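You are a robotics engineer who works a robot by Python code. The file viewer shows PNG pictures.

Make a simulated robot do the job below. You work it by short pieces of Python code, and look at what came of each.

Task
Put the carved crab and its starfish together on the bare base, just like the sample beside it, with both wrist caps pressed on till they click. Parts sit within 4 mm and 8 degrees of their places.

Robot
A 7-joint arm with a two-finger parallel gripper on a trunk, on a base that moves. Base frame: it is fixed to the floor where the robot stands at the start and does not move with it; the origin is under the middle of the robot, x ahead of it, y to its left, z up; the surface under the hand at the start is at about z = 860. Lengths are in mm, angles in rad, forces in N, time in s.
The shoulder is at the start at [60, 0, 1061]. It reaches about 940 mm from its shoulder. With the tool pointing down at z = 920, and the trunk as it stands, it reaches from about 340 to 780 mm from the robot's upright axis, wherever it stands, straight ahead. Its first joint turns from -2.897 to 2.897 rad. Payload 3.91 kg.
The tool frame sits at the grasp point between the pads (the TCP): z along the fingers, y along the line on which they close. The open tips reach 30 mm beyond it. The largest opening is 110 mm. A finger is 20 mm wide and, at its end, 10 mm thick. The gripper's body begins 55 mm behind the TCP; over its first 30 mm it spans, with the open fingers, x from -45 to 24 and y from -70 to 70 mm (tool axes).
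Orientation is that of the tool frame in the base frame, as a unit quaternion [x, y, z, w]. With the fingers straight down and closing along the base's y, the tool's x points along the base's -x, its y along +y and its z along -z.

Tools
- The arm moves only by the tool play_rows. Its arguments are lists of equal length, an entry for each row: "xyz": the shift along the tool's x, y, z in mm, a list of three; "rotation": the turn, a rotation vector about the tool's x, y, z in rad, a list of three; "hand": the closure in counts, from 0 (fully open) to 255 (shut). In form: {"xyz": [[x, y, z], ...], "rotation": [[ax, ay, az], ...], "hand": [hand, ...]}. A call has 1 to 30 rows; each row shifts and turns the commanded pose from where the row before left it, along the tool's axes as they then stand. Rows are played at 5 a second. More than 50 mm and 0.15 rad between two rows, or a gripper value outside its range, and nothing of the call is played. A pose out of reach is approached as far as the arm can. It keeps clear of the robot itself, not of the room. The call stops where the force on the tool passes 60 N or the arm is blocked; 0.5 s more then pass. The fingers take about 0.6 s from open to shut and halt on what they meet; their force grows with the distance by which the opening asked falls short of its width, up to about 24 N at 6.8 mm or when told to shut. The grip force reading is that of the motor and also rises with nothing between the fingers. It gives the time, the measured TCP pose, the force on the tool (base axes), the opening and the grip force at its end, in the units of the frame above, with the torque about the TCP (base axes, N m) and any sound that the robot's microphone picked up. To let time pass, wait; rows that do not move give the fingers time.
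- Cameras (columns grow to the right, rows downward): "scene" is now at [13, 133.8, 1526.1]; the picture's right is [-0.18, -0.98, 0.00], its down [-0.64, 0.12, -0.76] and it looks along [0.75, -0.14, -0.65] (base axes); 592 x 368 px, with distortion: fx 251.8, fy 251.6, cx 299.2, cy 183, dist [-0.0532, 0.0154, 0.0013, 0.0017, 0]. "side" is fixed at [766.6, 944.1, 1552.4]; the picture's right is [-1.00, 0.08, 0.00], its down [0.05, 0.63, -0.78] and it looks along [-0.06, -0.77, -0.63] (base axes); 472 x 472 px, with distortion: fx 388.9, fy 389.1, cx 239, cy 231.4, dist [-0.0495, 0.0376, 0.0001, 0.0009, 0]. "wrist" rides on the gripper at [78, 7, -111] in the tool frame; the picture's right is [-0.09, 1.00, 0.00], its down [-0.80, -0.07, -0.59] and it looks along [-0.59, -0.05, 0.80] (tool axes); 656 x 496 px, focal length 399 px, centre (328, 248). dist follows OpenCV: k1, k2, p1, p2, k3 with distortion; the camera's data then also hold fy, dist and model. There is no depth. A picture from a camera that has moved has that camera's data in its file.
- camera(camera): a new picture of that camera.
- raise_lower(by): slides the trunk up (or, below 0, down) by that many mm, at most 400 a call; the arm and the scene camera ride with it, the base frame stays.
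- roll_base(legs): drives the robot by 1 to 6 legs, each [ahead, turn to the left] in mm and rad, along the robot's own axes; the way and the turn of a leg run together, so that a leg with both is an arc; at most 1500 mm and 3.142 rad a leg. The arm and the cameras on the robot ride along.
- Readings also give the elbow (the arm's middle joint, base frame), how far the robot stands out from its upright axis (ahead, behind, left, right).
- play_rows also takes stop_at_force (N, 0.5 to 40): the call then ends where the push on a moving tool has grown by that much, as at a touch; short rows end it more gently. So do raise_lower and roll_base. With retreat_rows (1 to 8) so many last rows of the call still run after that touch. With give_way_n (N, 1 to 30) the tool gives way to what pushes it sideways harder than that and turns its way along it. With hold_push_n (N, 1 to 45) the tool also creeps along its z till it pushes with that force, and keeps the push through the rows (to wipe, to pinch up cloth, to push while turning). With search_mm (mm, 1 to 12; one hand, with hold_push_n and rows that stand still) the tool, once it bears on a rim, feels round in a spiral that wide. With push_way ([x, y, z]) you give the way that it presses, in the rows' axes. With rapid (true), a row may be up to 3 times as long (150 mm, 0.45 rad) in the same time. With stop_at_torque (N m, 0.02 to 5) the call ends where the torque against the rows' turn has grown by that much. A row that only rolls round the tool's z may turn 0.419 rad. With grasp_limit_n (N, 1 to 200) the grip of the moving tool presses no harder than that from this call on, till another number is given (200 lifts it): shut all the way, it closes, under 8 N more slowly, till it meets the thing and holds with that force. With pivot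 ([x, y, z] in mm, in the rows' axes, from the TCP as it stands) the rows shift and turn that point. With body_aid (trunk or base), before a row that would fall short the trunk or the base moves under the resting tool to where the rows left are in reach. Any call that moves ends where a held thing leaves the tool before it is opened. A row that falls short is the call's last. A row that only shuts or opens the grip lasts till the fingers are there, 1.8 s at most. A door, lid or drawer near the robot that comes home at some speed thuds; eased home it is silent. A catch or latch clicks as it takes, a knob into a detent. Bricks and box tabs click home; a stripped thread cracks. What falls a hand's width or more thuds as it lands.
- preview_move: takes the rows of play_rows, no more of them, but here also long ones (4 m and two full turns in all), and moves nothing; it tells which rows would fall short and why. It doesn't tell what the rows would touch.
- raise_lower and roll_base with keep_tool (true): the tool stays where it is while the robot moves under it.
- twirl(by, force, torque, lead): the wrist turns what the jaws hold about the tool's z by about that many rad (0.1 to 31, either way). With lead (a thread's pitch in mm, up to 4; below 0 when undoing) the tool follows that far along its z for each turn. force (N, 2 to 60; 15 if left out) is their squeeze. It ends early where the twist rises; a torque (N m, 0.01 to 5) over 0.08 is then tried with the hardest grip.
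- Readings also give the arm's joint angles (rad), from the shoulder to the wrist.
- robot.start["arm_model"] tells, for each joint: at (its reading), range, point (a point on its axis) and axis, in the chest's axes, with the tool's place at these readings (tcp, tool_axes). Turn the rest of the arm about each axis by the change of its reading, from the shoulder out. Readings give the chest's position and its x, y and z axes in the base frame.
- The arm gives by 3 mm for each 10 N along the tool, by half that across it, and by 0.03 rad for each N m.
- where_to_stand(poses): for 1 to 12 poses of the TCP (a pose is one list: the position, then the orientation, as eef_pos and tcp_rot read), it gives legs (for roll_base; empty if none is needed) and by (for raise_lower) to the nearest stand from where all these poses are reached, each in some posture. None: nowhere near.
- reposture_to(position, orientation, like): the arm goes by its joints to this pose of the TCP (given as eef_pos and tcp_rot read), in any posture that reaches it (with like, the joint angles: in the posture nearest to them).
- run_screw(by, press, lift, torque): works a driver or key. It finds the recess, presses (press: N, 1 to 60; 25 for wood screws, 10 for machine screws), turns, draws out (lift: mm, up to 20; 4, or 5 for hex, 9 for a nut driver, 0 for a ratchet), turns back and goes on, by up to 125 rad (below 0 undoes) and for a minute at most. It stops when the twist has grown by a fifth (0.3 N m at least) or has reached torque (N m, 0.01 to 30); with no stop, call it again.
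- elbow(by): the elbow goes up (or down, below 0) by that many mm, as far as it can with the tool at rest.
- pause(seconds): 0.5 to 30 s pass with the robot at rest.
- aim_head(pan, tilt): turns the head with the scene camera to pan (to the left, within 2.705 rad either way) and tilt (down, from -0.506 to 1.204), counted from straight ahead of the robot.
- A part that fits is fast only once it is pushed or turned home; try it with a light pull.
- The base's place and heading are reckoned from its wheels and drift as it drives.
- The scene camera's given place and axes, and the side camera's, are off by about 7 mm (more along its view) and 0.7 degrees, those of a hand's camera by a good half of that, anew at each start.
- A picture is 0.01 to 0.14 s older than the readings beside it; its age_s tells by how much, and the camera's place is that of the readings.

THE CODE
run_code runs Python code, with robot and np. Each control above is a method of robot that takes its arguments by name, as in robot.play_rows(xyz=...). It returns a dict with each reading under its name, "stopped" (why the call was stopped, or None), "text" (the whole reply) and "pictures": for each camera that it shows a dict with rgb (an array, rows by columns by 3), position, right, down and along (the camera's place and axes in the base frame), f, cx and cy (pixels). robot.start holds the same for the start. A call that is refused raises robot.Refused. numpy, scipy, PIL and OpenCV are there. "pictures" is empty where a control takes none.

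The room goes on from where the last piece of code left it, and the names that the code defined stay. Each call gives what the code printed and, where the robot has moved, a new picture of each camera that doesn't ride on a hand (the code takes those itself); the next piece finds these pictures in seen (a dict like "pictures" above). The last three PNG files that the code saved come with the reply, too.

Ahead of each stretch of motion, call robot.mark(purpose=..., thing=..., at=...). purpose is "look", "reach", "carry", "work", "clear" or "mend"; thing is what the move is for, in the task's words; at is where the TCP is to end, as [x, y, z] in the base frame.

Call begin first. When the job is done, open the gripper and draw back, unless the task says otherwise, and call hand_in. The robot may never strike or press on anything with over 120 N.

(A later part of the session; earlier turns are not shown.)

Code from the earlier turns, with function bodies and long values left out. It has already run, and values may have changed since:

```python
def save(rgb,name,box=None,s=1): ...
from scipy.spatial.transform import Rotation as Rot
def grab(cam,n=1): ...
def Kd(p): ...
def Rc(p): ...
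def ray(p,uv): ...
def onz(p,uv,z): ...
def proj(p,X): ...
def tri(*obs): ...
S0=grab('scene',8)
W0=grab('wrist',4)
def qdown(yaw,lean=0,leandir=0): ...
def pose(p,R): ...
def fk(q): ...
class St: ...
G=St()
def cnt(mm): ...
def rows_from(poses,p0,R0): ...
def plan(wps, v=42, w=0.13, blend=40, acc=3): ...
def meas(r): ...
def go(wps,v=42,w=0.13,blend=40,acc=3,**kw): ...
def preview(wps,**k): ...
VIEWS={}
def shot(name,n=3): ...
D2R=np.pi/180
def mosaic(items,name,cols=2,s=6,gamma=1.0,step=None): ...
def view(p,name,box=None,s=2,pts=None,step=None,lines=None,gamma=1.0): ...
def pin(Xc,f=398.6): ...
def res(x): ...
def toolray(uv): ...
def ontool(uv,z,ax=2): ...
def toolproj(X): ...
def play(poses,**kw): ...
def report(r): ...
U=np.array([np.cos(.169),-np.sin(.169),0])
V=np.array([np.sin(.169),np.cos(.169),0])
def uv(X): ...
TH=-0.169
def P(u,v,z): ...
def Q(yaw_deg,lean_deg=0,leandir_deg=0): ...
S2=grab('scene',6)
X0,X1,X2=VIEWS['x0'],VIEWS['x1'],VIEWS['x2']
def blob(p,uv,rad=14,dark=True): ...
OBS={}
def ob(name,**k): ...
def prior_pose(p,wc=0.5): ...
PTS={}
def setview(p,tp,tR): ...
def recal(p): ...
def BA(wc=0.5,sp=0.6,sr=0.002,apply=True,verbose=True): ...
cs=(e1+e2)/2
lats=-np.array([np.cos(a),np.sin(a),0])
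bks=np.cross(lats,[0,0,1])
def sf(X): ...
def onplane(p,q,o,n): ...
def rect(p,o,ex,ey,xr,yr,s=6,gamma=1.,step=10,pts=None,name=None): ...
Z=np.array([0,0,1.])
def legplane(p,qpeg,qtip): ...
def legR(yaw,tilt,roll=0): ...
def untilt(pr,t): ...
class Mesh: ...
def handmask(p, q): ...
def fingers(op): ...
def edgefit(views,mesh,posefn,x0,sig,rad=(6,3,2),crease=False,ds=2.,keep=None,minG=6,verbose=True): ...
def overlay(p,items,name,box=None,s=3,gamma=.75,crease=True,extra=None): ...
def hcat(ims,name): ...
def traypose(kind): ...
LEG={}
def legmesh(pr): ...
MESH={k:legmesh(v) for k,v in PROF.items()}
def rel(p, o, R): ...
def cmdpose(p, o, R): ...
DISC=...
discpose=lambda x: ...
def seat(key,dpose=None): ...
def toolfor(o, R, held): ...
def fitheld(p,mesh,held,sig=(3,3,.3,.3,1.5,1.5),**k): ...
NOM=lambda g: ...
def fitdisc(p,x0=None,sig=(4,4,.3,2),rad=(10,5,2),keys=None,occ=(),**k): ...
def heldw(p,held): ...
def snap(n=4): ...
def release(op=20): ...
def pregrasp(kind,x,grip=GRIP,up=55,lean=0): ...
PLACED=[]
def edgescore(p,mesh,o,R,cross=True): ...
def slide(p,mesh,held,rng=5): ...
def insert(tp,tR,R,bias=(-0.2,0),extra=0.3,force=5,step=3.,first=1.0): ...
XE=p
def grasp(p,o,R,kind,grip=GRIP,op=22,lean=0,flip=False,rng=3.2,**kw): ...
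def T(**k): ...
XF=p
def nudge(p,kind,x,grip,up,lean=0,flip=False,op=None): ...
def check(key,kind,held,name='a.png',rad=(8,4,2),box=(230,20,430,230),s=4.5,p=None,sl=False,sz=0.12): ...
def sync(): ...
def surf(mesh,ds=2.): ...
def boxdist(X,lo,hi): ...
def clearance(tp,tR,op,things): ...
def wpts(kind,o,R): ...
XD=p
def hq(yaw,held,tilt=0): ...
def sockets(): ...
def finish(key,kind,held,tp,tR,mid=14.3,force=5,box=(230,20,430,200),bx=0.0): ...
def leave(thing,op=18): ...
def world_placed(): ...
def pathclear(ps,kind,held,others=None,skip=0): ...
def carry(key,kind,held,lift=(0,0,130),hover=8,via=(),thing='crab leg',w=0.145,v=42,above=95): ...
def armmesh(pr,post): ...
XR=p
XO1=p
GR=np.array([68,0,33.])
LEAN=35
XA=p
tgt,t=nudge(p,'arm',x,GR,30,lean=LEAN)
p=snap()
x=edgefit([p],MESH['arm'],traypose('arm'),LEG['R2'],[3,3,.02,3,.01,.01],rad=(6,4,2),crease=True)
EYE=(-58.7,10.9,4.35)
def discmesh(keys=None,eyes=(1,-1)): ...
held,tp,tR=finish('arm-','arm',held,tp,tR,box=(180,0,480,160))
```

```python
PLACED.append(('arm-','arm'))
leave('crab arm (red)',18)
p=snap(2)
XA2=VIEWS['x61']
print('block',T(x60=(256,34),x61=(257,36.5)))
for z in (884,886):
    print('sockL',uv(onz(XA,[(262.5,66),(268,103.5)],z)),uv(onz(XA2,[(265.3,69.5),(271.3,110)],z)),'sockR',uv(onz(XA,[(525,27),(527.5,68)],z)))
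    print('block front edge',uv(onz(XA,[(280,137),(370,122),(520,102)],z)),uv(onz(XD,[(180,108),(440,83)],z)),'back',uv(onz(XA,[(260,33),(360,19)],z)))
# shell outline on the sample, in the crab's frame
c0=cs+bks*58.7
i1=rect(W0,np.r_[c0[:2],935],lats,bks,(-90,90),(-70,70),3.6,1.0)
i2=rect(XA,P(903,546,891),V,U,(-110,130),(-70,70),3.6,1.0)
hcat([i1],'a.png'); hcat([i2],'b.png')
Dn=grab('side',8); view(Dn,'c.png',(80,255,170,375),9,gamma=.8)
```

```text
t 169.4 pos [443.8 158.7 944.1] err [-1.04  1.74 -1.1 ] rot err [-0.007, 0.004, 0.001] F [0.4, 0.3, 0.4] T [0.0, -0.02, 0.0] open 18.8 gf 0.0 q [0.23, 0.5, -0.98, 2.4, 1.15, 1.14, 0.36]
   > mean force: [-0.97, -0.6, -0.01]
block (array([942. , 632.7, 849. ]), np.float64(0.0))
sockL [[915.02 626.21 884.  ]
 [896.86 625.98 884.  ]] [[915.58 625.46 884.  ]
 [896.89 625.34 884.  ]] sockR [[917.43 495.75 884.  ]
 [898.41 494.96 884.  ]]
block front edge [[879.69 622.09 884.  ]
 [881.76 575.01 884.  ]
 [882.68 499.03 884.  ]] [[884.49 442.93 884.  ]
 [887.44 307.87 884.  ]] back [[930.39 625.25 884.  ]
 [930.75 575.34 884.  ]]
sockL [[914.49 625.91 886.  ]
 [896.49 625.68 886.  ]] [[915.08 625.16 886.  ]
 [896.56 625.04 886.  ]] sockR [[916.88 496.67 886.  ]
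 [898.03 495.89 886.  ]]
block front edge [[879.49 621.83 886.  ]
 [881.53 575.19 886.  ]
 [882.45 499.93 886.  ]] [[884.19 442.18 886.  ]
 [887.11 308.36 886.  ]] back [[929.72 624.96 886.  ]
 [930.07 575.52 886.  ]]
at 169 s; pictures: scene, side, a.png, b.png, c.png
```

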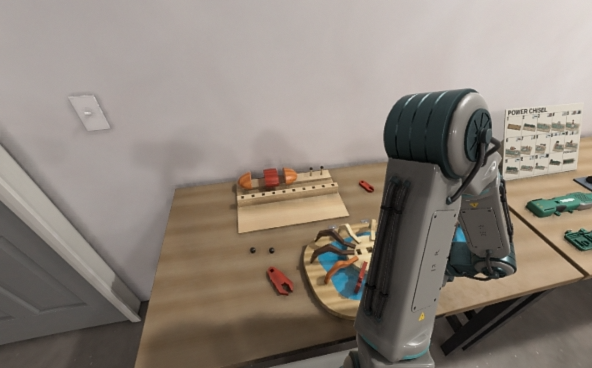

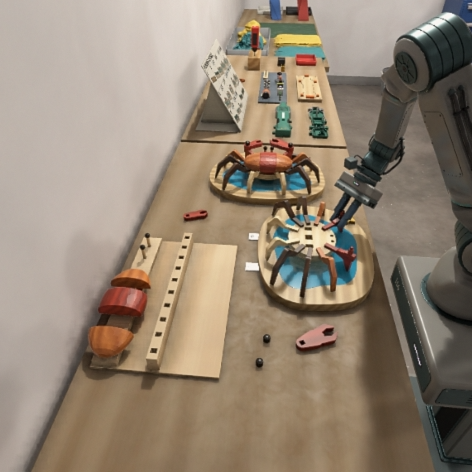

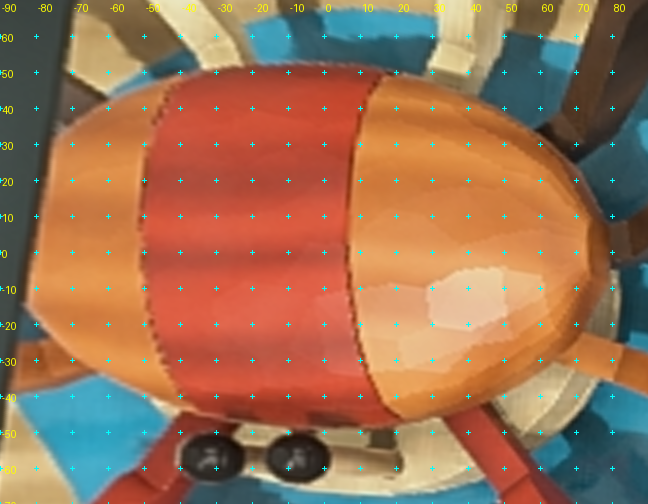

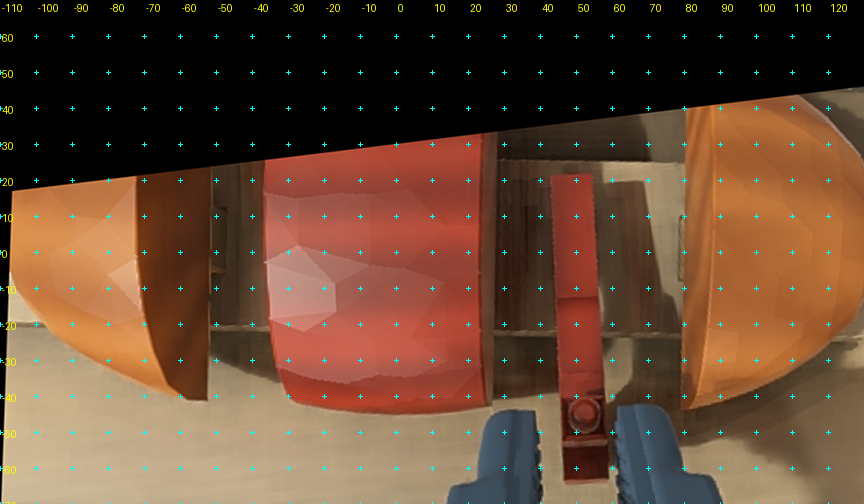

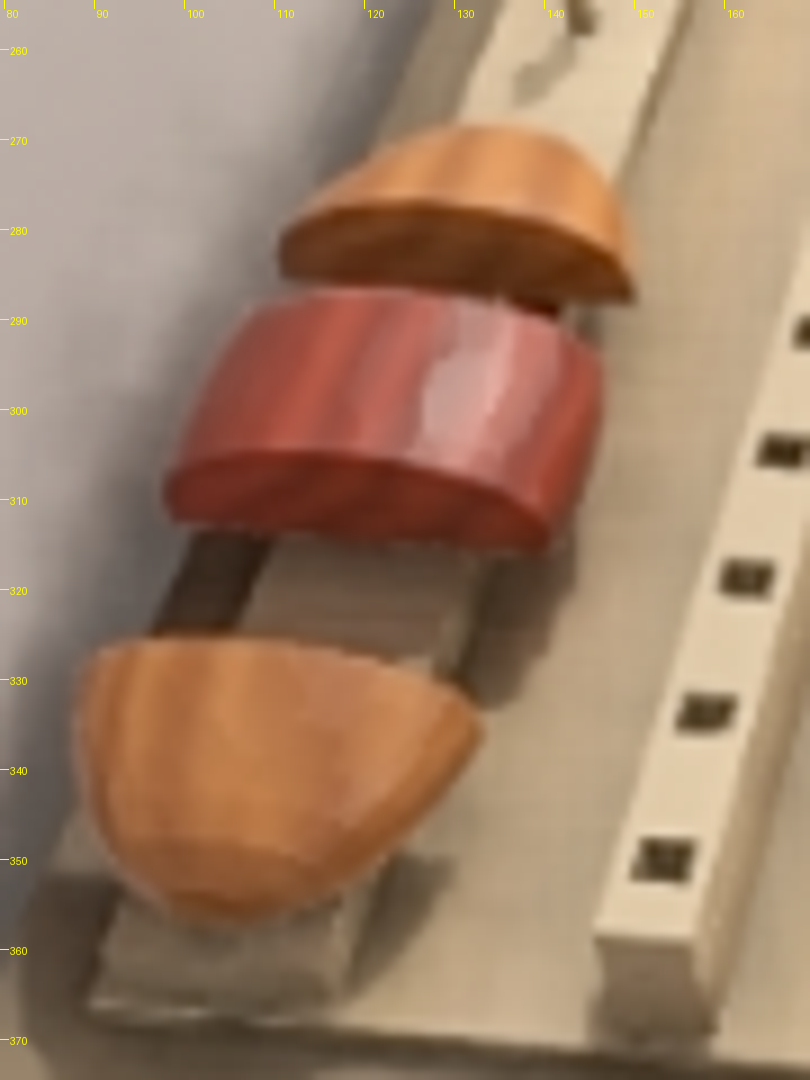

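```python
print('table back edge',uv(onz(XA,[(0,24),(150,2)],861)))
mosaic([(S0,(25,65,75,115)),(S2,(62,88,112,138))],'c.png',2,8)
X,e=tri((S0,(50,88.3)),(S2,(89.3,111.7))); print('switch',uv(X),e)
X,e=tri((S0,(128,160)),(S2,(176,186))); print('table corner',uv(X),e)
i1=rect(XE,P(906,626,885),U,Z,(-55,55),(-8,50),6,.8)
i2=rect(XF,P(906,520.5,885),U,Z,(-55,55),(-8,50),6,.8)
hcat([i1,i2],'a.png')
view(XR,'b.png',(0,175,230,325),5.5,gamma=.9)
```

```text
table back edge [[960.25 772.19 861.  ]
 [960.95 686.29 861.  ]]
switch [ 984.69 1129.62 1188.26] [array([0. , 0.1]), array([-0. , -0.1])]
table corner [979.91 956.21 837.52] [array([ 0.1, -0.4]), array([-0. ,  0.5])]
at 169 s; pictures: c.png, a.png, b.png
```

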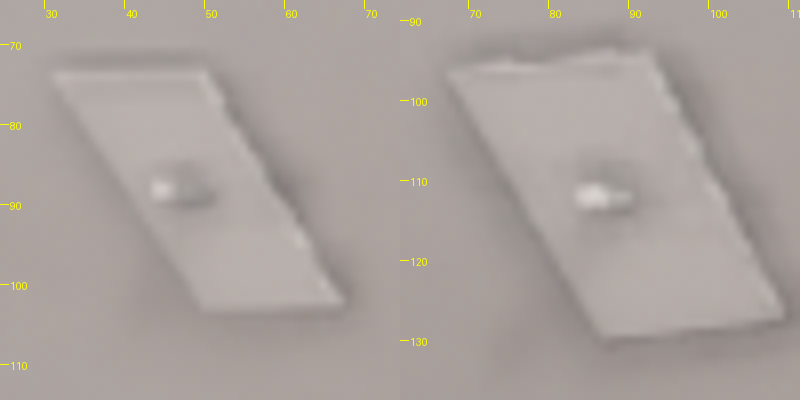

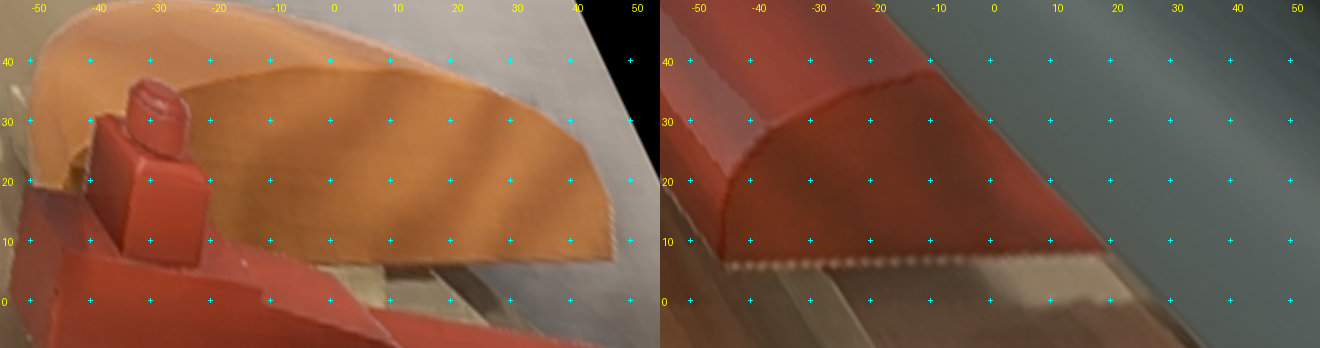

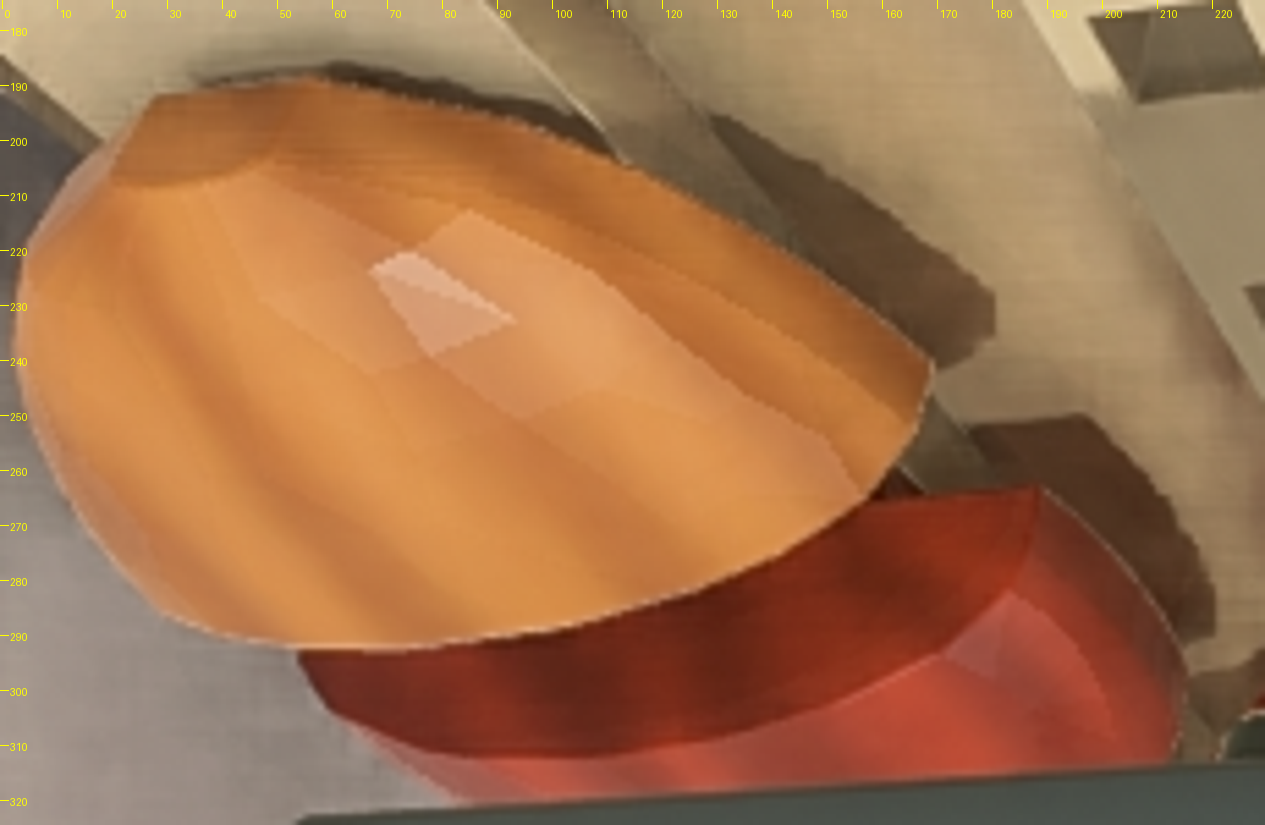

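```python
X36=VIEWS['x36']
mosaic([(XD,(255,0,315,62)),(XD,(355,0,415,62)),(X36,(245,0,305,85)),(X36,(370,0,430,85))],'a.png',4,5.5,0.6)
mosaic([(XO1,(315,0,375,30)),(XO1,(415,0,475,30)),(XF,(200,262,260,318)),(X1,(212,285,282,318))],'b.png',2,9,0.8)
```

```text
at 169 s; pictures: a.png, b.png
```

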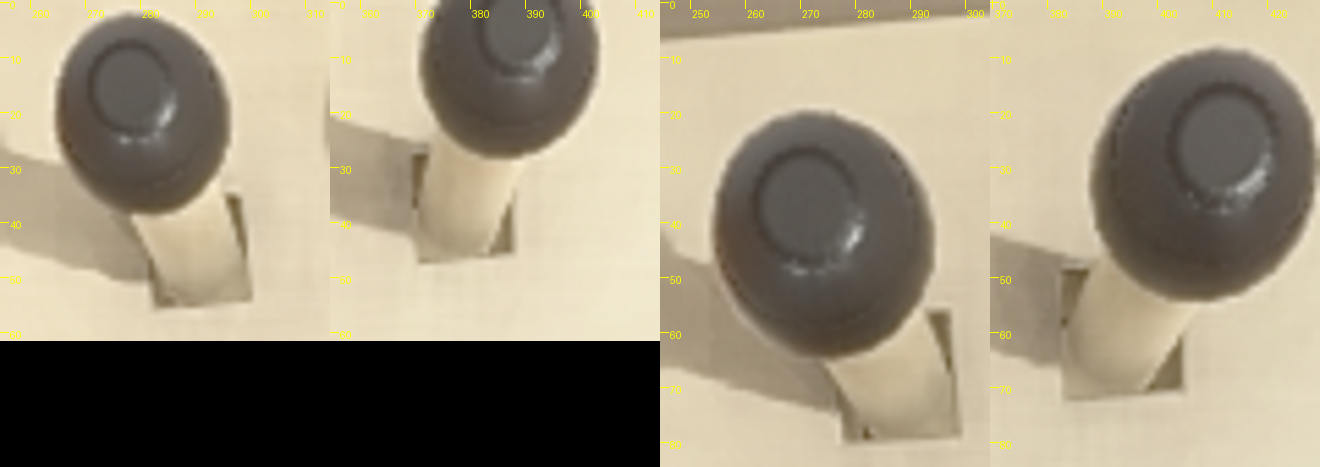

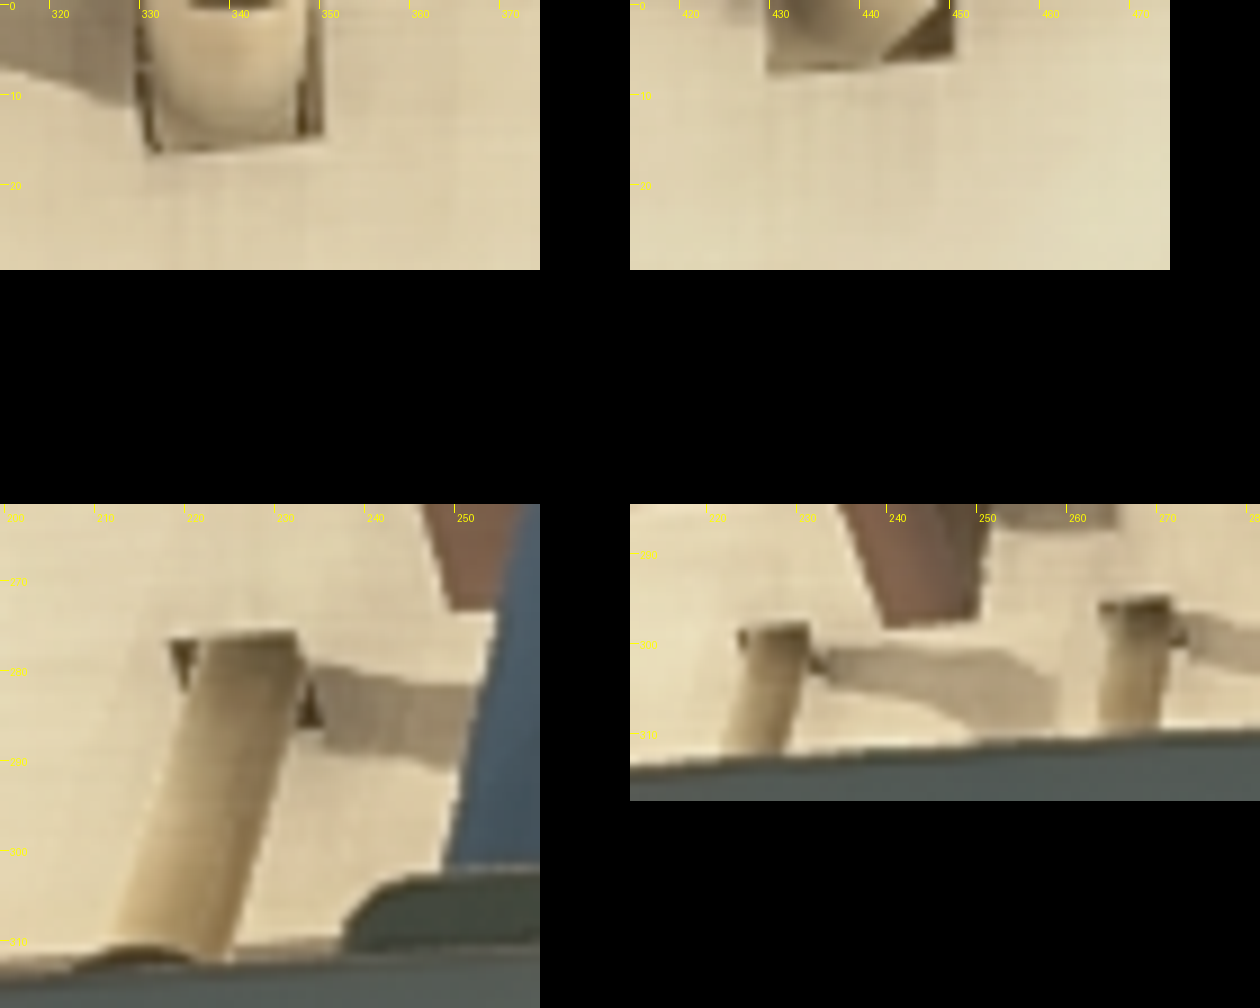

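```python
ob('Bn+',x35=(369.7,47.3),x36=(382.5,72.3),x55=(429.7,7.5),x28=(232.3,275.5),x1=(231.3,297.5))
ob('Bn-',x35=(387.7,45.5),x36=(404.5,70.5),x55=(450.7,5.8),x28=(218,276.5),x1=(223.3,298.5))
ob('Bf+',x35=(369,27.7),x36=(382.5,48.3),x28=(235.3,286))
ob('An+',x35=(282.3,55.5),x36=(277.7,79.8),x55=(330.8,16.5),x1=(271.6,294.6))
ob('An-',x35=(299.7,54),x36=(299,78.8),x55=(350.3,14.7),x1=(263.6,295.6))
ob('Af-',x35=(298,34.8),x36=(297,56))
ob('Atop',x35=(278.3,15.5),x36=(270.8,36.5)); ob('Btop',x35=(387,5.5),x36=(409.8,25.3))
# rack hole corners as tie points, found by a local edge fit in each view
def rectmesh(l,w):
    m=Mesh(); c=[np.array([sx*l/2,sy*w/2,0]) for sx,sy in ((1,1),(-1,1),(-1,-1),(1,-1))]; m.edges=[(c[i-1],c[i],None,None) for i in range(4)]; return m
hm=rectmesh(12.5,10.4)
pf=lambda x:(P(x[0],x[1],906.5),Rot.from_euler('z',TH+1.1*D2R))
vis={'x1':[6,7,5,3],'x2':[1,2,3,6],'x13':[7],'x17':[1,2,6,7],'x22':[3,4],'x23':[3,4],'x28':[7,6,5],'x35':[5,6,7],'x41':[7],'x47':[8],'x55':[4,5,6,7,10],'x60':[1,4,5,6],'x61':[1,4,5,6]}
h7=np.array([807.3,436.3]); 
hpos=lambda i:np.array([h7[0]-(7-i)*37.7*0.019,h7[1]+(7-i)*37.7])
ims=[]
for v in vis:
    p=VIEWS[v]; good=[]
    for i in range(1,11):
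        q=proj(p,pf(hpos(i))[0])
        if not(12<q[0]<644 and 15<q[1]<285) or fingers(p['open']+0).hit(G.cal[0],p['tRa'].inv().apply(np.array([pf(hpos(i)+d)[0] for d in np.array([(0,7),(0,-7),(7,0),(-7,0)])])-p['tpa'])).any(): continue
        try: x=edgefit([p],hm,pf,hpos(i),[3,3],rad=(6,3,2),ds=1.,verbose=False)
        except Exception as ex: continue
        good.append((i,tuple((x-hpos(i)).round(1).tolist())))
    print(v,good)
```

```text
x1 [(4, (2.3, -2.3)), (5, (2.3, -3.1)), (6, (2.3, -3.0)), (7, (2.2, -3.2)), (8, (1.9, -0.6)), (9, (-0.6, -1.4))]
x2 [(1, (2.0, -2.0)), (2, (1.8, -2.3)), (3, (1.9, -2.3)), (4, (1.7, -2.3)), (5, (1.6, -2.9)), (6, (1.7, -2.7)), (10, (0.1, 5.8))]
x13 [(7, (1.7, -2.1)), (8, (1.7, -3.5)), (9, (1.7, -2.9)), (10, (-0.4, 2.5))]
x17 [(1, (2.1, -2.1)), (2, (2.1, -2.1)), (7, (1.9, -2.7)), (8, (1.6, -1.0))]
x22 [(4, (2.4, -2.6))]
x23 [(4, (-0.2, -2.0)), (5, (2.1, -1.6))]
x28 [(5, (2.4, -2.8)), (6, (2.2, 1.5)), (7, (2.2, 2.9)), (8, (-2.2, 1.6)), (9, (0.0, -0.9)), (10, (-0.6, -2.8))]
x35 [(5, (3.3, -2.6)), (6, (3.3, -2.7)), (7, (-1.2, -2.8)), (9, (-0.3, 0.9))]
x41 [(7, (1.8, 0.7)), (8, (1.7, -0.9)), (10, (-0.0, 0.2))]
x47 [(7, (2.6, -3.4)), (8, (0.1, 0.1)), (9, (2.2, -0.4))]
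x55 [(4, (2.7, -1.4)), (5, (2.6, -1.6)), (6, (2.5, -1.8)), (10, (2.2, -2.3))]
x60 [(5, (3.0, -1.5)), (6, (3.0, -1.4))]
x61 [(5, (-0.9, -1.6)), (6, (3.4, -1.5))]
at 169 s; pictures: none, as the robot has not moved
```

```python
h7=h7+[2.1,-2.5]
for v,ids in {'x1':[4,5,6,7],'x2':[1,2,3,6],'x13':[7],'x17':[1,2,7],'x22':[4],'x28':[5,6,7],'x35':[5,6,7],'x47':[7],'x55':[4,5,6,10],'x60':[5,6],'x61':[5,6],'x41':[7]}.items():
    p=VIEWS[v]
    for i in ids:
        x=edgefit([p],hm,pf,hpos(i),[3,3],rad=(3,2),ds=1.,verbose=False)
        if np.abs(x-hpos(i)).max()<1.6: ob('H%d'%i,**{v:tuple(proj(p,pf(x)[0]))})
for k in ('h3','h4','h6','C_tbl'): OBS.pop(k,None)
oldcal=G.cal
BA(verbose=1)
for n in PTS:
    if n[0] in 'H' or n[:2] in ('Bn','Bf','An','Af','At','Bt') or n=='trayL': print(n,uv(PTS[n]))
```

```text
cost 32.3 rms 0.15 fing 0.48 cal [-2.67 -4.87  3.19] [-0.0039, 0.0097, -0.0049] [-0.28  0.88 -0.28]
trayL [675.73 682.31 867.3 ]
Bn+ [906.51 342.58 882.97]
Bn- [906.61 333.47 883.25]
Bf+ [915.92 342.39 882.19]
An+ [905.87 386.97 882.81]
An- [905.84 378.03 883.23]
Af- [913.62 377.82 887.59]
Atop [910.03 382.38 926.74]
Btop [912.47 338.08 920.97]
H4 [807.99 547.75 905.55]
H5 [808.65 509.53 905.85]
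H6 [809.36 471.6  905.91]
H7 [810.06 433.66 905.91]
H1 [805.44 661.17 906.38]
H2 [805.94 623.11 906.5 ]
at 169 s; pictures: none, as the robot has not moved
```

```python
EA=P(910.3,382.5,919.5); EB=P(911.2,338.0,919.5)
tE=Q(0,17,0); g=EA-tE.apply([0,0,24]); pre=g-tE.apply([0,0,40])
up=G.p-G.R.apply([0,0,35])+[0,0,60]
wp=[(up,G.R,cnt(18)),(P(640,300,1060),Q(-70,12,-20),cnt(28)),(pre-tE.apply([0,0,50]),tE,cnt(28)),(pre,tE,cnt(28))]
ps=plan(wp,blend=45,w=0.148); print(len(ps),np.min(pathclear(ps,None,None,skip=2),0))
pr=preview(wp+[(g,tE,cnt(24))]); assert 'every row' in pr['text']
robot.mark(purpose='reach',thing='crab eye',at=g.tolist())
play(ps)
p=snap(); XY=p; print(G.n)
view(p,'a.png',(0,0,656,330),2,pts=proj(p,[EA,EB]))
view(p,'b.png',(200,70,380,200),7,gamma=.7)
```

```text
23 [ 99  39 114]
27 every row is in reach
t 174.5 pos [943.8 226.2 981.7] err [ 0.58 -0.89  1.  ] rot err [-0.001, -0.003, -0.001] F [0.1, 0.1, 0.6] T [-0.01, 0.0, 0.05] open 27.6 gf 0.0 q [-0.1, 0.97, -0.46, 0.98, 0.49, 0.98, -0.34]
68
at 175 s; pictures: scene, side, a.png, b.png
```

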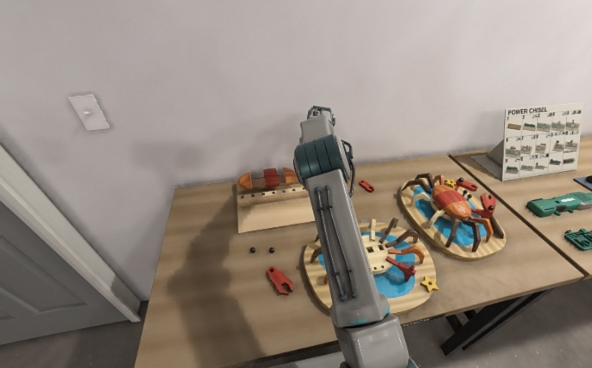

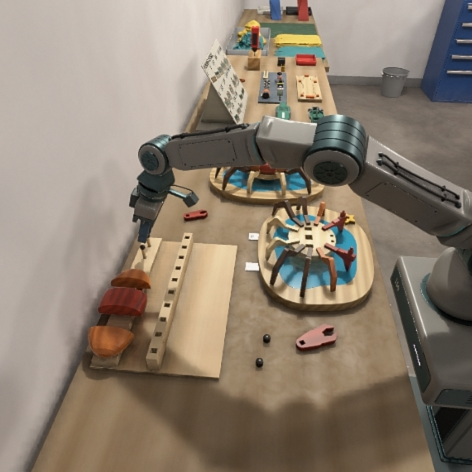

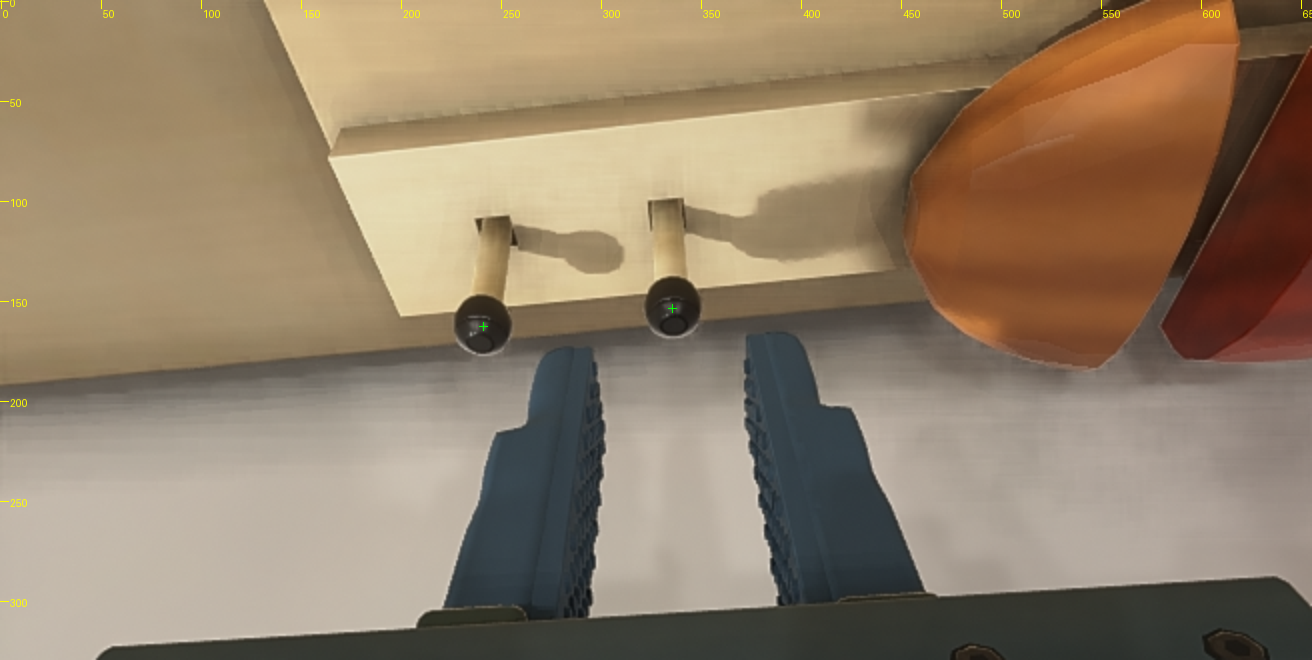

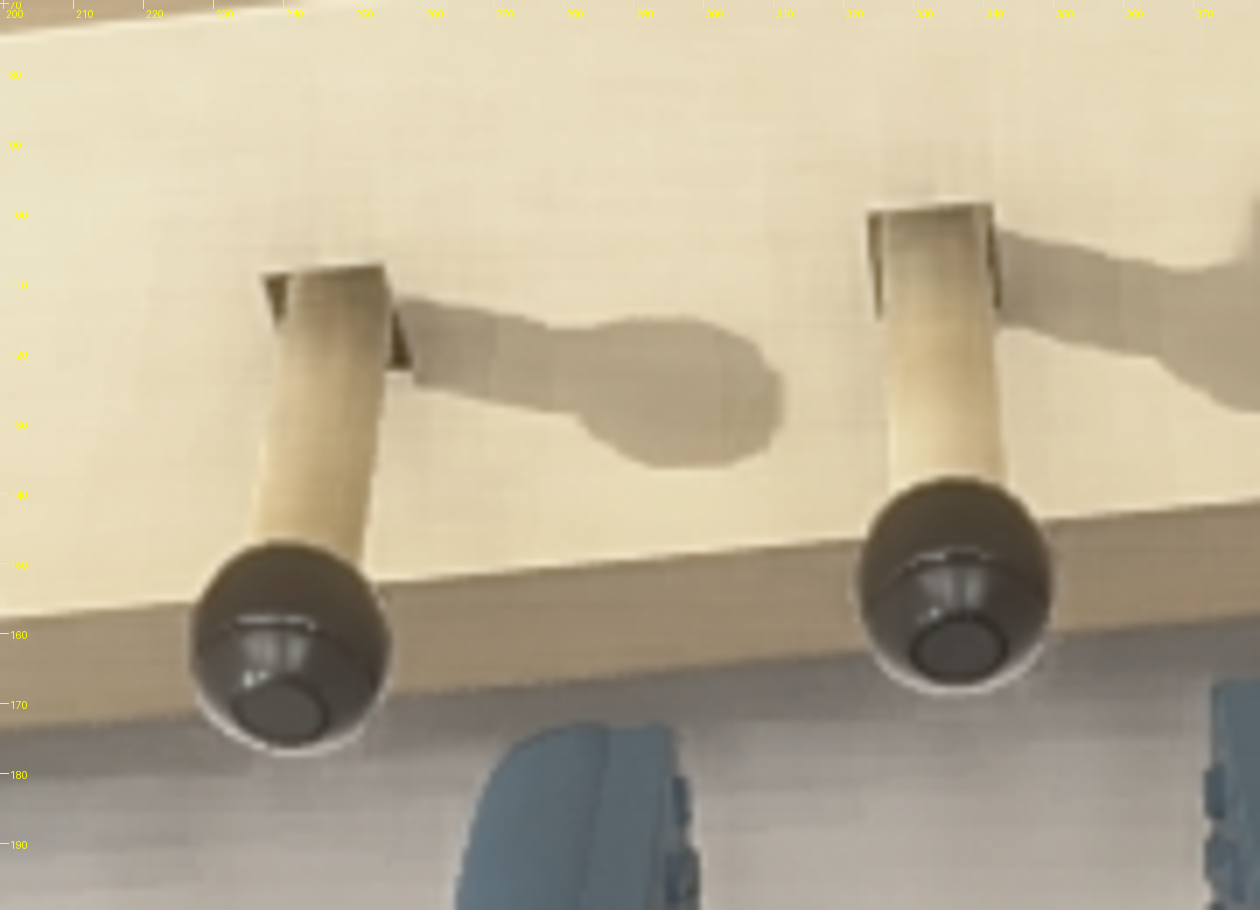

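```python
ob('Bn-',x68=(236.8,108.3)); ob('Bn+',x68=(254.3,106.8)); ob('Bf+',x68=(258.5,122.3)); ob('An-',x68=(323.2,99.6)); ob('An+',x68=(341.2,98.2)); ob('Af-',x68=(325.3,115))
ob('Atop',x68=(336.3,162.2)); ob('Btop',x68=(239.5,171.4))
ob('Ahead',x68=(335.9,153),x35=(280.3,20.3),x36=(274.5,42)); ob('Bhead',x68=(240.8,162),x36=(407.5,31.3))
BA(verbose=1)
for n in PTS:
    if n[:2] in ('Bn','Bf','An','Af','At','Bt','Ah','Bh'): print(n,uv(PTS[n]))
d=np.linalg.norm(PTS['Ahead']-XY['position']); print('head d',28*d/398.6*np.cos(np.arctan(95/398.6)),'stalk',15.7*np.linalg.norm(P(910,382,900)-XY['position'])/398.6*np.cos(np.arctan(118/398.6)))
```

```text
cost 39.6 rms 0.17 fing 0.48 cal [-2.83 -4.69  3.13] [-0.003, 0.0087, -0.0052] [-0.29  0.88 -0.3 ]
Bn+ [906.57 342.45 882.83]
Bn- [906.71 333.3  882.89]
Bf+ [915.88 342.37 882.62]
An+ [905.97 386.94 882.57]
An- [906.01 377.95 882.59]
Af- [914.98 378.15 882.68]
Atop [910.82 382.58 924.27]
Btop [911.12 338.47 925.19]
Ahead [911.04 382.54 917.7 ]
Bhead [911.52 338.01 918.35]
head d 12.991290461452039 stalk 7.677945528302133
at 175 s; pictures: none, as the robot has not moved
```

```python
def cmdpt(p,X): return cmdpose(p,np.array(X,float),Rot.identity())[0]
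def eyepick(p,head):
    hc,Rw=cmdpose(p,head,Rot.identity()); t=Rw*tE; g=hc-t.apply([0,0,23])
    print('step',G.R.inv().apply(g-G.p))
    go([(g,t,cnt(21))],v=20,acc=2); G.pa=snap(2)
    play([(G.p,G.R,255)],grasp_limit_n=200); G.pb=snap(3)
    return t.inv().apply(Rw.apply([0,0,-1]))
down_t=eyepick(XY,P(910.9,382.5,918))
view(G.pb,'b.png',(280,100,400,240),6,gamma=.7,pts=[toolproj([0,0,23]),toolproj(np.array([0,0,23])+down_t*35.3)])
print(down_t)
def eyehole(sg,dp=None):
    o,R=dp or discpose(G.disc); return o+R.apply([EYE[0],sg*EYE[1],0])
tP=Q(90,17,90)
print(tP.apply(down_t))
def eyecarry(sg,L=52,hover=8):
    sync()
    tp=eyehole(sg)+[0,0,L+hover]-tP.apply([0,0,23])
    robot.mark(purpose='carry',thing='crab eye',at=(eyehole(sg)+[0,0,35]-tP.apply([0,0,23])).tolist())
    wp=[(G.p+[0,0,24],G.R,255),(G.p+P(-25,0,95),G.R,255),(tp+[0,0,65],tP,255),(tp,tP,255)]
    pr=preview(wp); assert 'every row' in pr['text']
    ps=[(G.p+[0,0,k],G.R,255) for k in (3,9,17)]
    p0=G.p; G.p=ps[-1][0]; ps+=plan(wp[1:],blend=45,w=0.145); G.p=p0
    print(np.min(pathclear(ps,None,None),0),len(ps))
    play(ps)
```

```text
step [ 0.98  0.77 42.41]
t 176.0 pos [954.5 224.6 940.9] err [-0.15 -1.32  1.04] rot err [0.003, 0.003, -0.004] F [-0.3, 0.4, 0.1] T [-0.02, 0.02, 0.0] open 21.6 gf 0.1 q [-0.08, 1.05, -0.44, 0.93, 0.5, 0.95, -0.33]
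t 176.6 pos [954.6 224.7 941. ] err [-0.05 -1.22  1.14] rot err [0.003, 0.003, -0.004] F [-0.4, 0.1, 0.1] T [0.0, 0.02, -0.02] open 12.6 gf 23.9 q [-0.08, 1.05, -0.44, 0.93, 0.5, 0.95, -0.33]
   > mean force: [0.21, -0.32, 0.12]
[0.29 0.   0.96]
[-0.  0. -1.]
at 177 s; pictures: scene, side, b.png
```

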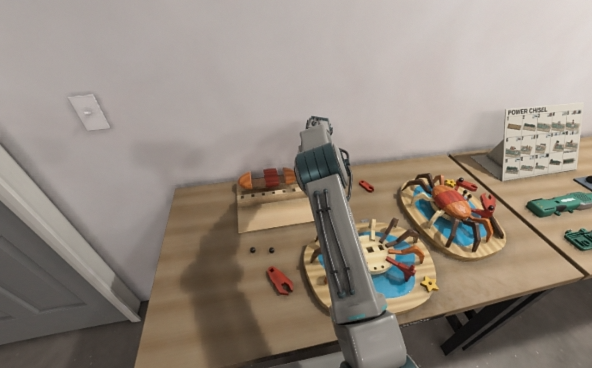

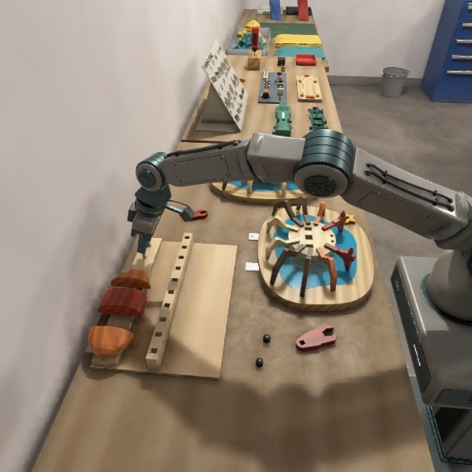

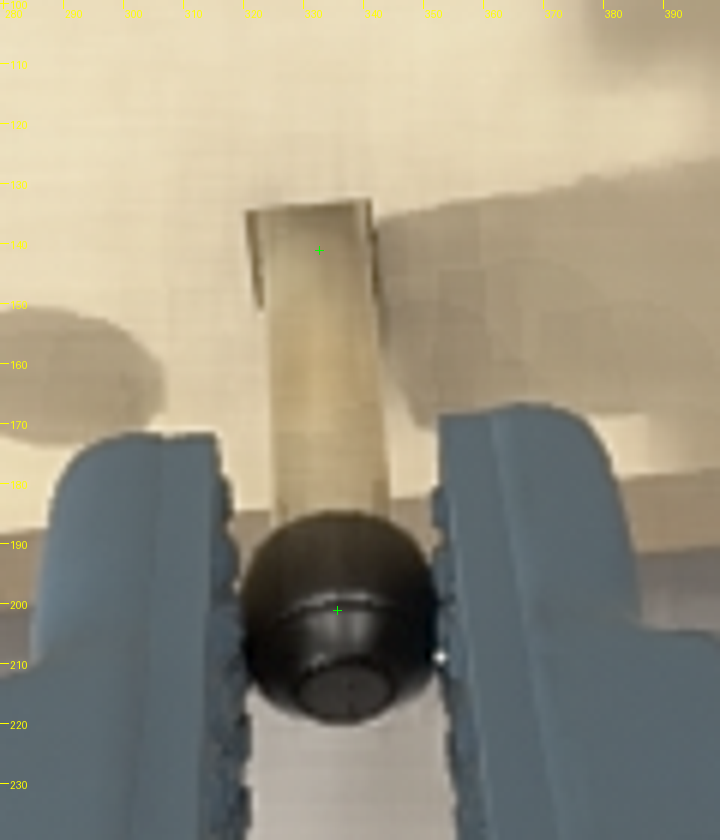

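```python
assert 9<G.last['opening']<14.5
eyecarry(1)
p=snap(); print(G.n)
d=fitdisc(p,sig=(4,4,.12,.15),keys=['shC','sh+','sh-'])
overlay(p,[(discmesh(['shC','sh+','sh-']),*discpose(d))],'a.png',(130,20,450,260),4)
```

```text
18 every row is in reach
[ 99  47 105] 20
t 181.0 pos [ 486.   228.8 1001.4] err [ 0.79 -0.05 -2.2 ] rot err [0.002, 0.002, 0.003] F [-0.8, -0.1, -0.7] T [0.0, 0.0, -0.02] open 12.6 gf 23.8 q [0.39, 0.12, -0.26, 2.3, 0.33, 0.94, -2.45]
71
fit [497.92 303.2  921.18   0.56] n 150 med|e| 0.26
at 181 s; pictures: scene, side, a.png
```

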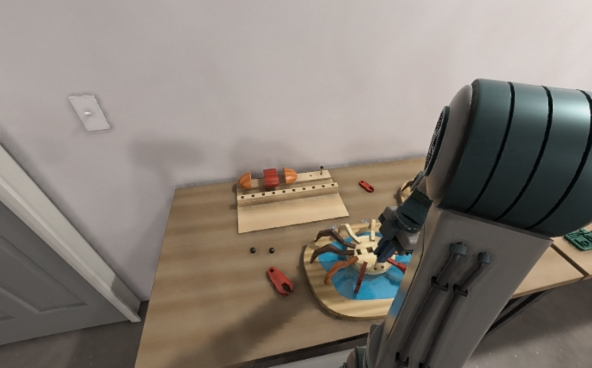

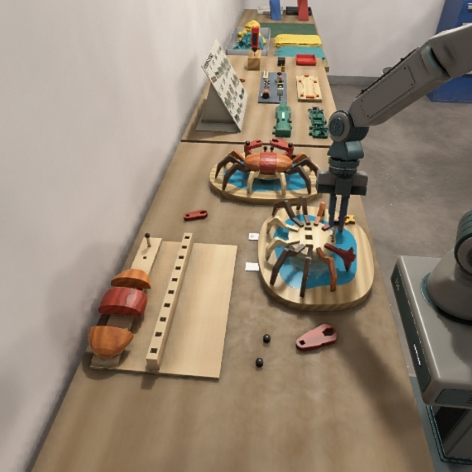

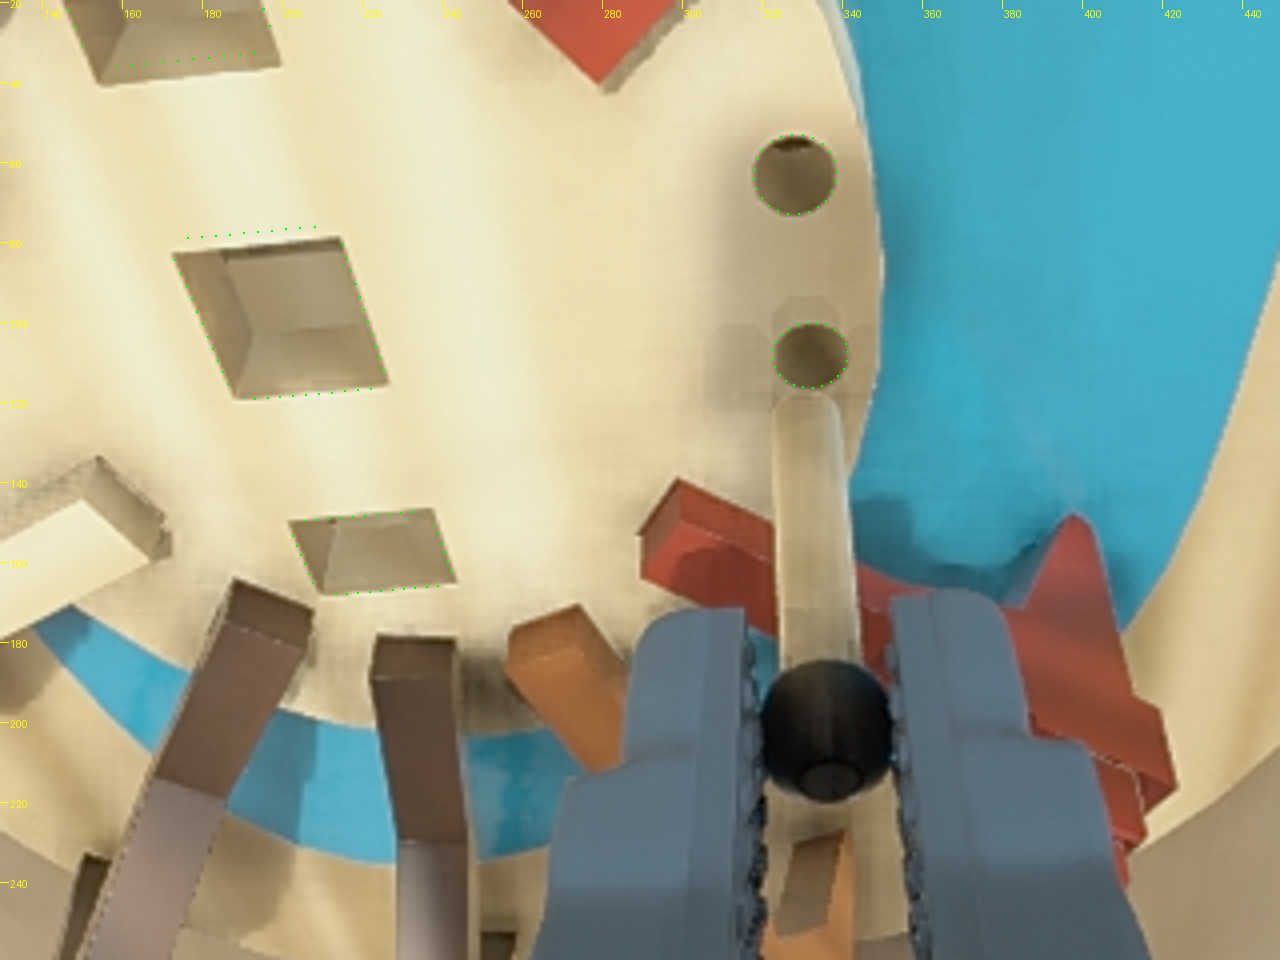

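```python
for k in DISC: a=list(DISC[k]); a[1]-=0.75; DISC[k]=tuple(a)
def sockets():
    S={'shC':(0,0,0,18.5,18.6)}
    for k,(a,b,t,l,w) in DISC.items(): S[k+'+']=(a,b,t,l,w); S[k+'-']=(a,-b,-t,l,w)
    return S
d=fitdisc(p,sig=(4,4,1,1),keys=['shC','sh+','sh-'])
def cyl(o,ax,r,l0,l1):
    a=np.cross(ax,[0,1,0]); a/=np.linalg.norm(a); b=np.cross(ax,a); t=np.linspace(0,2*np.pi,25)[:,None]
    return [o+ax*l+r*(a*np.cos(t)+b*np.sin(t)) for l in (l0,l1)]
hd=ontool((335.9,202.3),23); print(hd)
view(p,'a.png',(305,92,360,150),16,gamma=1.3,lines=[toolproj(c) for c in cyl(hd,down_t,3.85,45,48)])
```

```text
fit [497.88 303.86 921.17   1.  ] n 181 med|e| 0.2
[-0.44  0.   23.  ]
at 181 s; pictures: a.png
```

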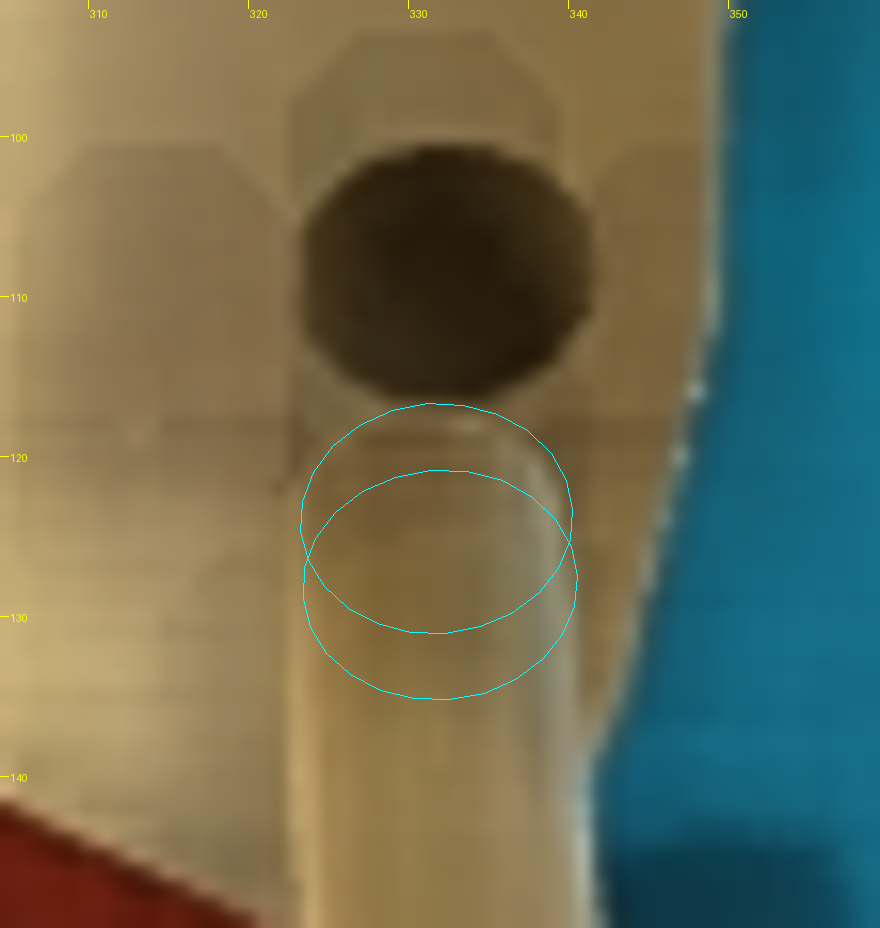

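```python
G.disc=np.array([498.4,304.0,921.5,1.1])
tip=hd+down_t*48+[0,-0.35,0]
def eyecheck(p,sg,tip,name='a.png'):
    o,R=discpose(G.disc)
    d=edgefit([p],discmesh(['shC','sh+','sh-']),discpose,G.disc,(4,4,.5,.5),rad=(8,4,2),ds=1.2,keep=lambda X:~((X[:,0]<-50)&(X[:,1]*sg>0)&(np.abs(X[:,1]-sg*EYE[1]+2.5)>1.5)))
    h=cmdpt(p,eyehole(sg,discpose(d))); tp=h-G.R.apply(tip)
    print('tip to hole (u,v,z)',uv(tp-G.p))
    if name: overlay(p,[(discmesh([]),*discpose(d))],name,(295,50,370,160),8,gamma=1.1,extra=[toolproj(tip)])
    return tp
tp=eyecheck(p,1,tip,None)
go([(tp+[0,0,2.5],G.R,255)],v=8,acc=1)
p=snap(); tp=eyecheck(p,1,tip)
```

```text
fit [497.86 303.84 921.2    1.  ] n 164 med|e| 0.21
tip to hole (u,v,z) [ -1.01  -0.75 -10.34]
t 181.7 pos [484.3 227.3 995.3] err [ 0.2  -0.98 -0.45] rot err [0.002, 0.002, 0.003] F [0.4, 0.4, 0.7] T [0.02, 0.01, 0.02] open 12.6 gf 23.7 q [0.4, 0.14, -0.26, 2.31, 0.34, 0.92, -2.47]
fit [497.93 303.78 922.45   0.98] n 168 med|e| 0.21
tip to hole (u,v,z) [ 0.67 -0.21 -2.84]
at 182 s; pictures: scene, side, a.png
```

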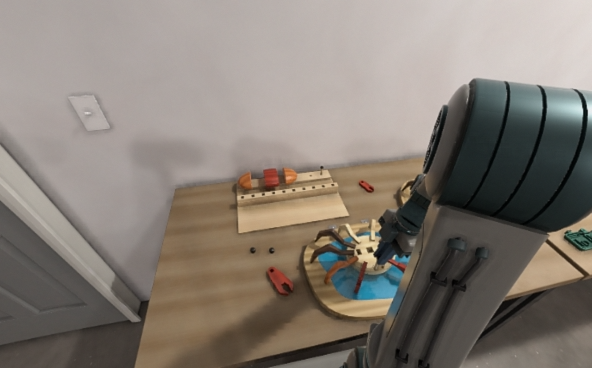

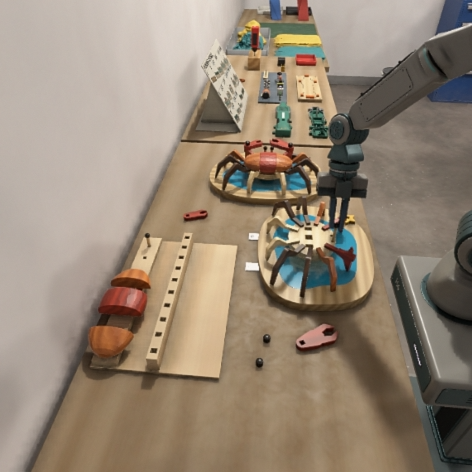

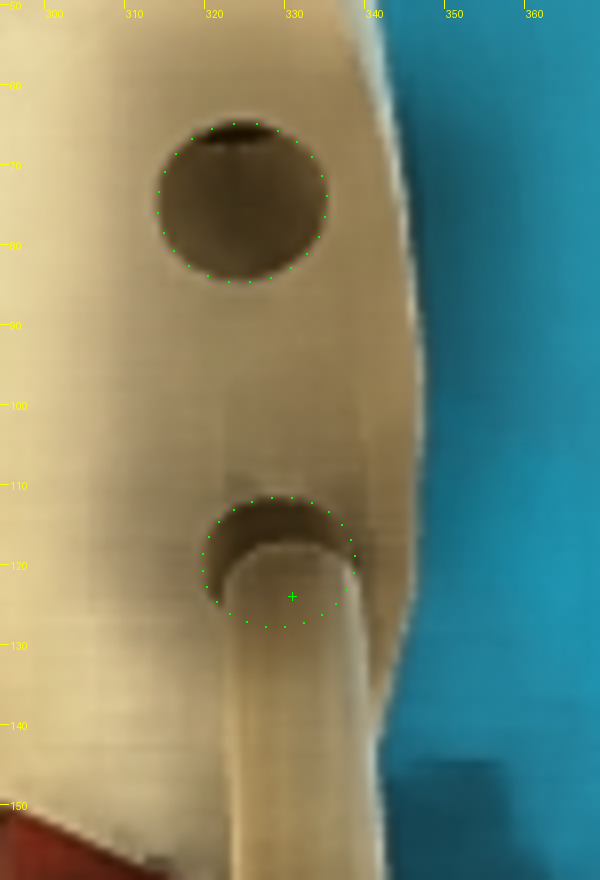

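```python
def eyeinsert(tp,depth=12.5):
    lat=(tp-G.p)*[1,1,0]; t0=tp-0.3*lat; h=G.p[2]-tp[2]
    r=play([(t0+[0,0,k],G.R,255) for k in np.linspace(h-0.7,-depth,7)],stop_at_force=3)
    print('depth',(tp[2]-G.p[2]).round(1))
eyeinsert(tp)
p=snap(); tp=eyecheck(p,1,tip); view(p,'b.png',(280,80,400,240),5,gamma=.9)
```

```text
t 183.9 pos [485.2 228.3 980. ] err [0.66 0.25 0.  ] rot err [0.002, 0.002, 0.003] F [-0.1, -0.5, 0.8] T [0.02, 0.01, 0.0] open 12.6 gf 24.1 q [0.4, 0.17, -0.26, 2.32, 0.36, 0.88, -2.5]
   > stopped in row 7: the force on the tool changed by as much as was asked; the commanded pose now lies on the row's line, as far along as the tool got
depth 12.9
fit [498.24 303.88 922.11   1.01] n 167 med|e| 0.2
tip to hole (u,v,z) [-0.38 -0.3  11.72]
at 184 s; pictures: scene, side, a.png, b.png
```

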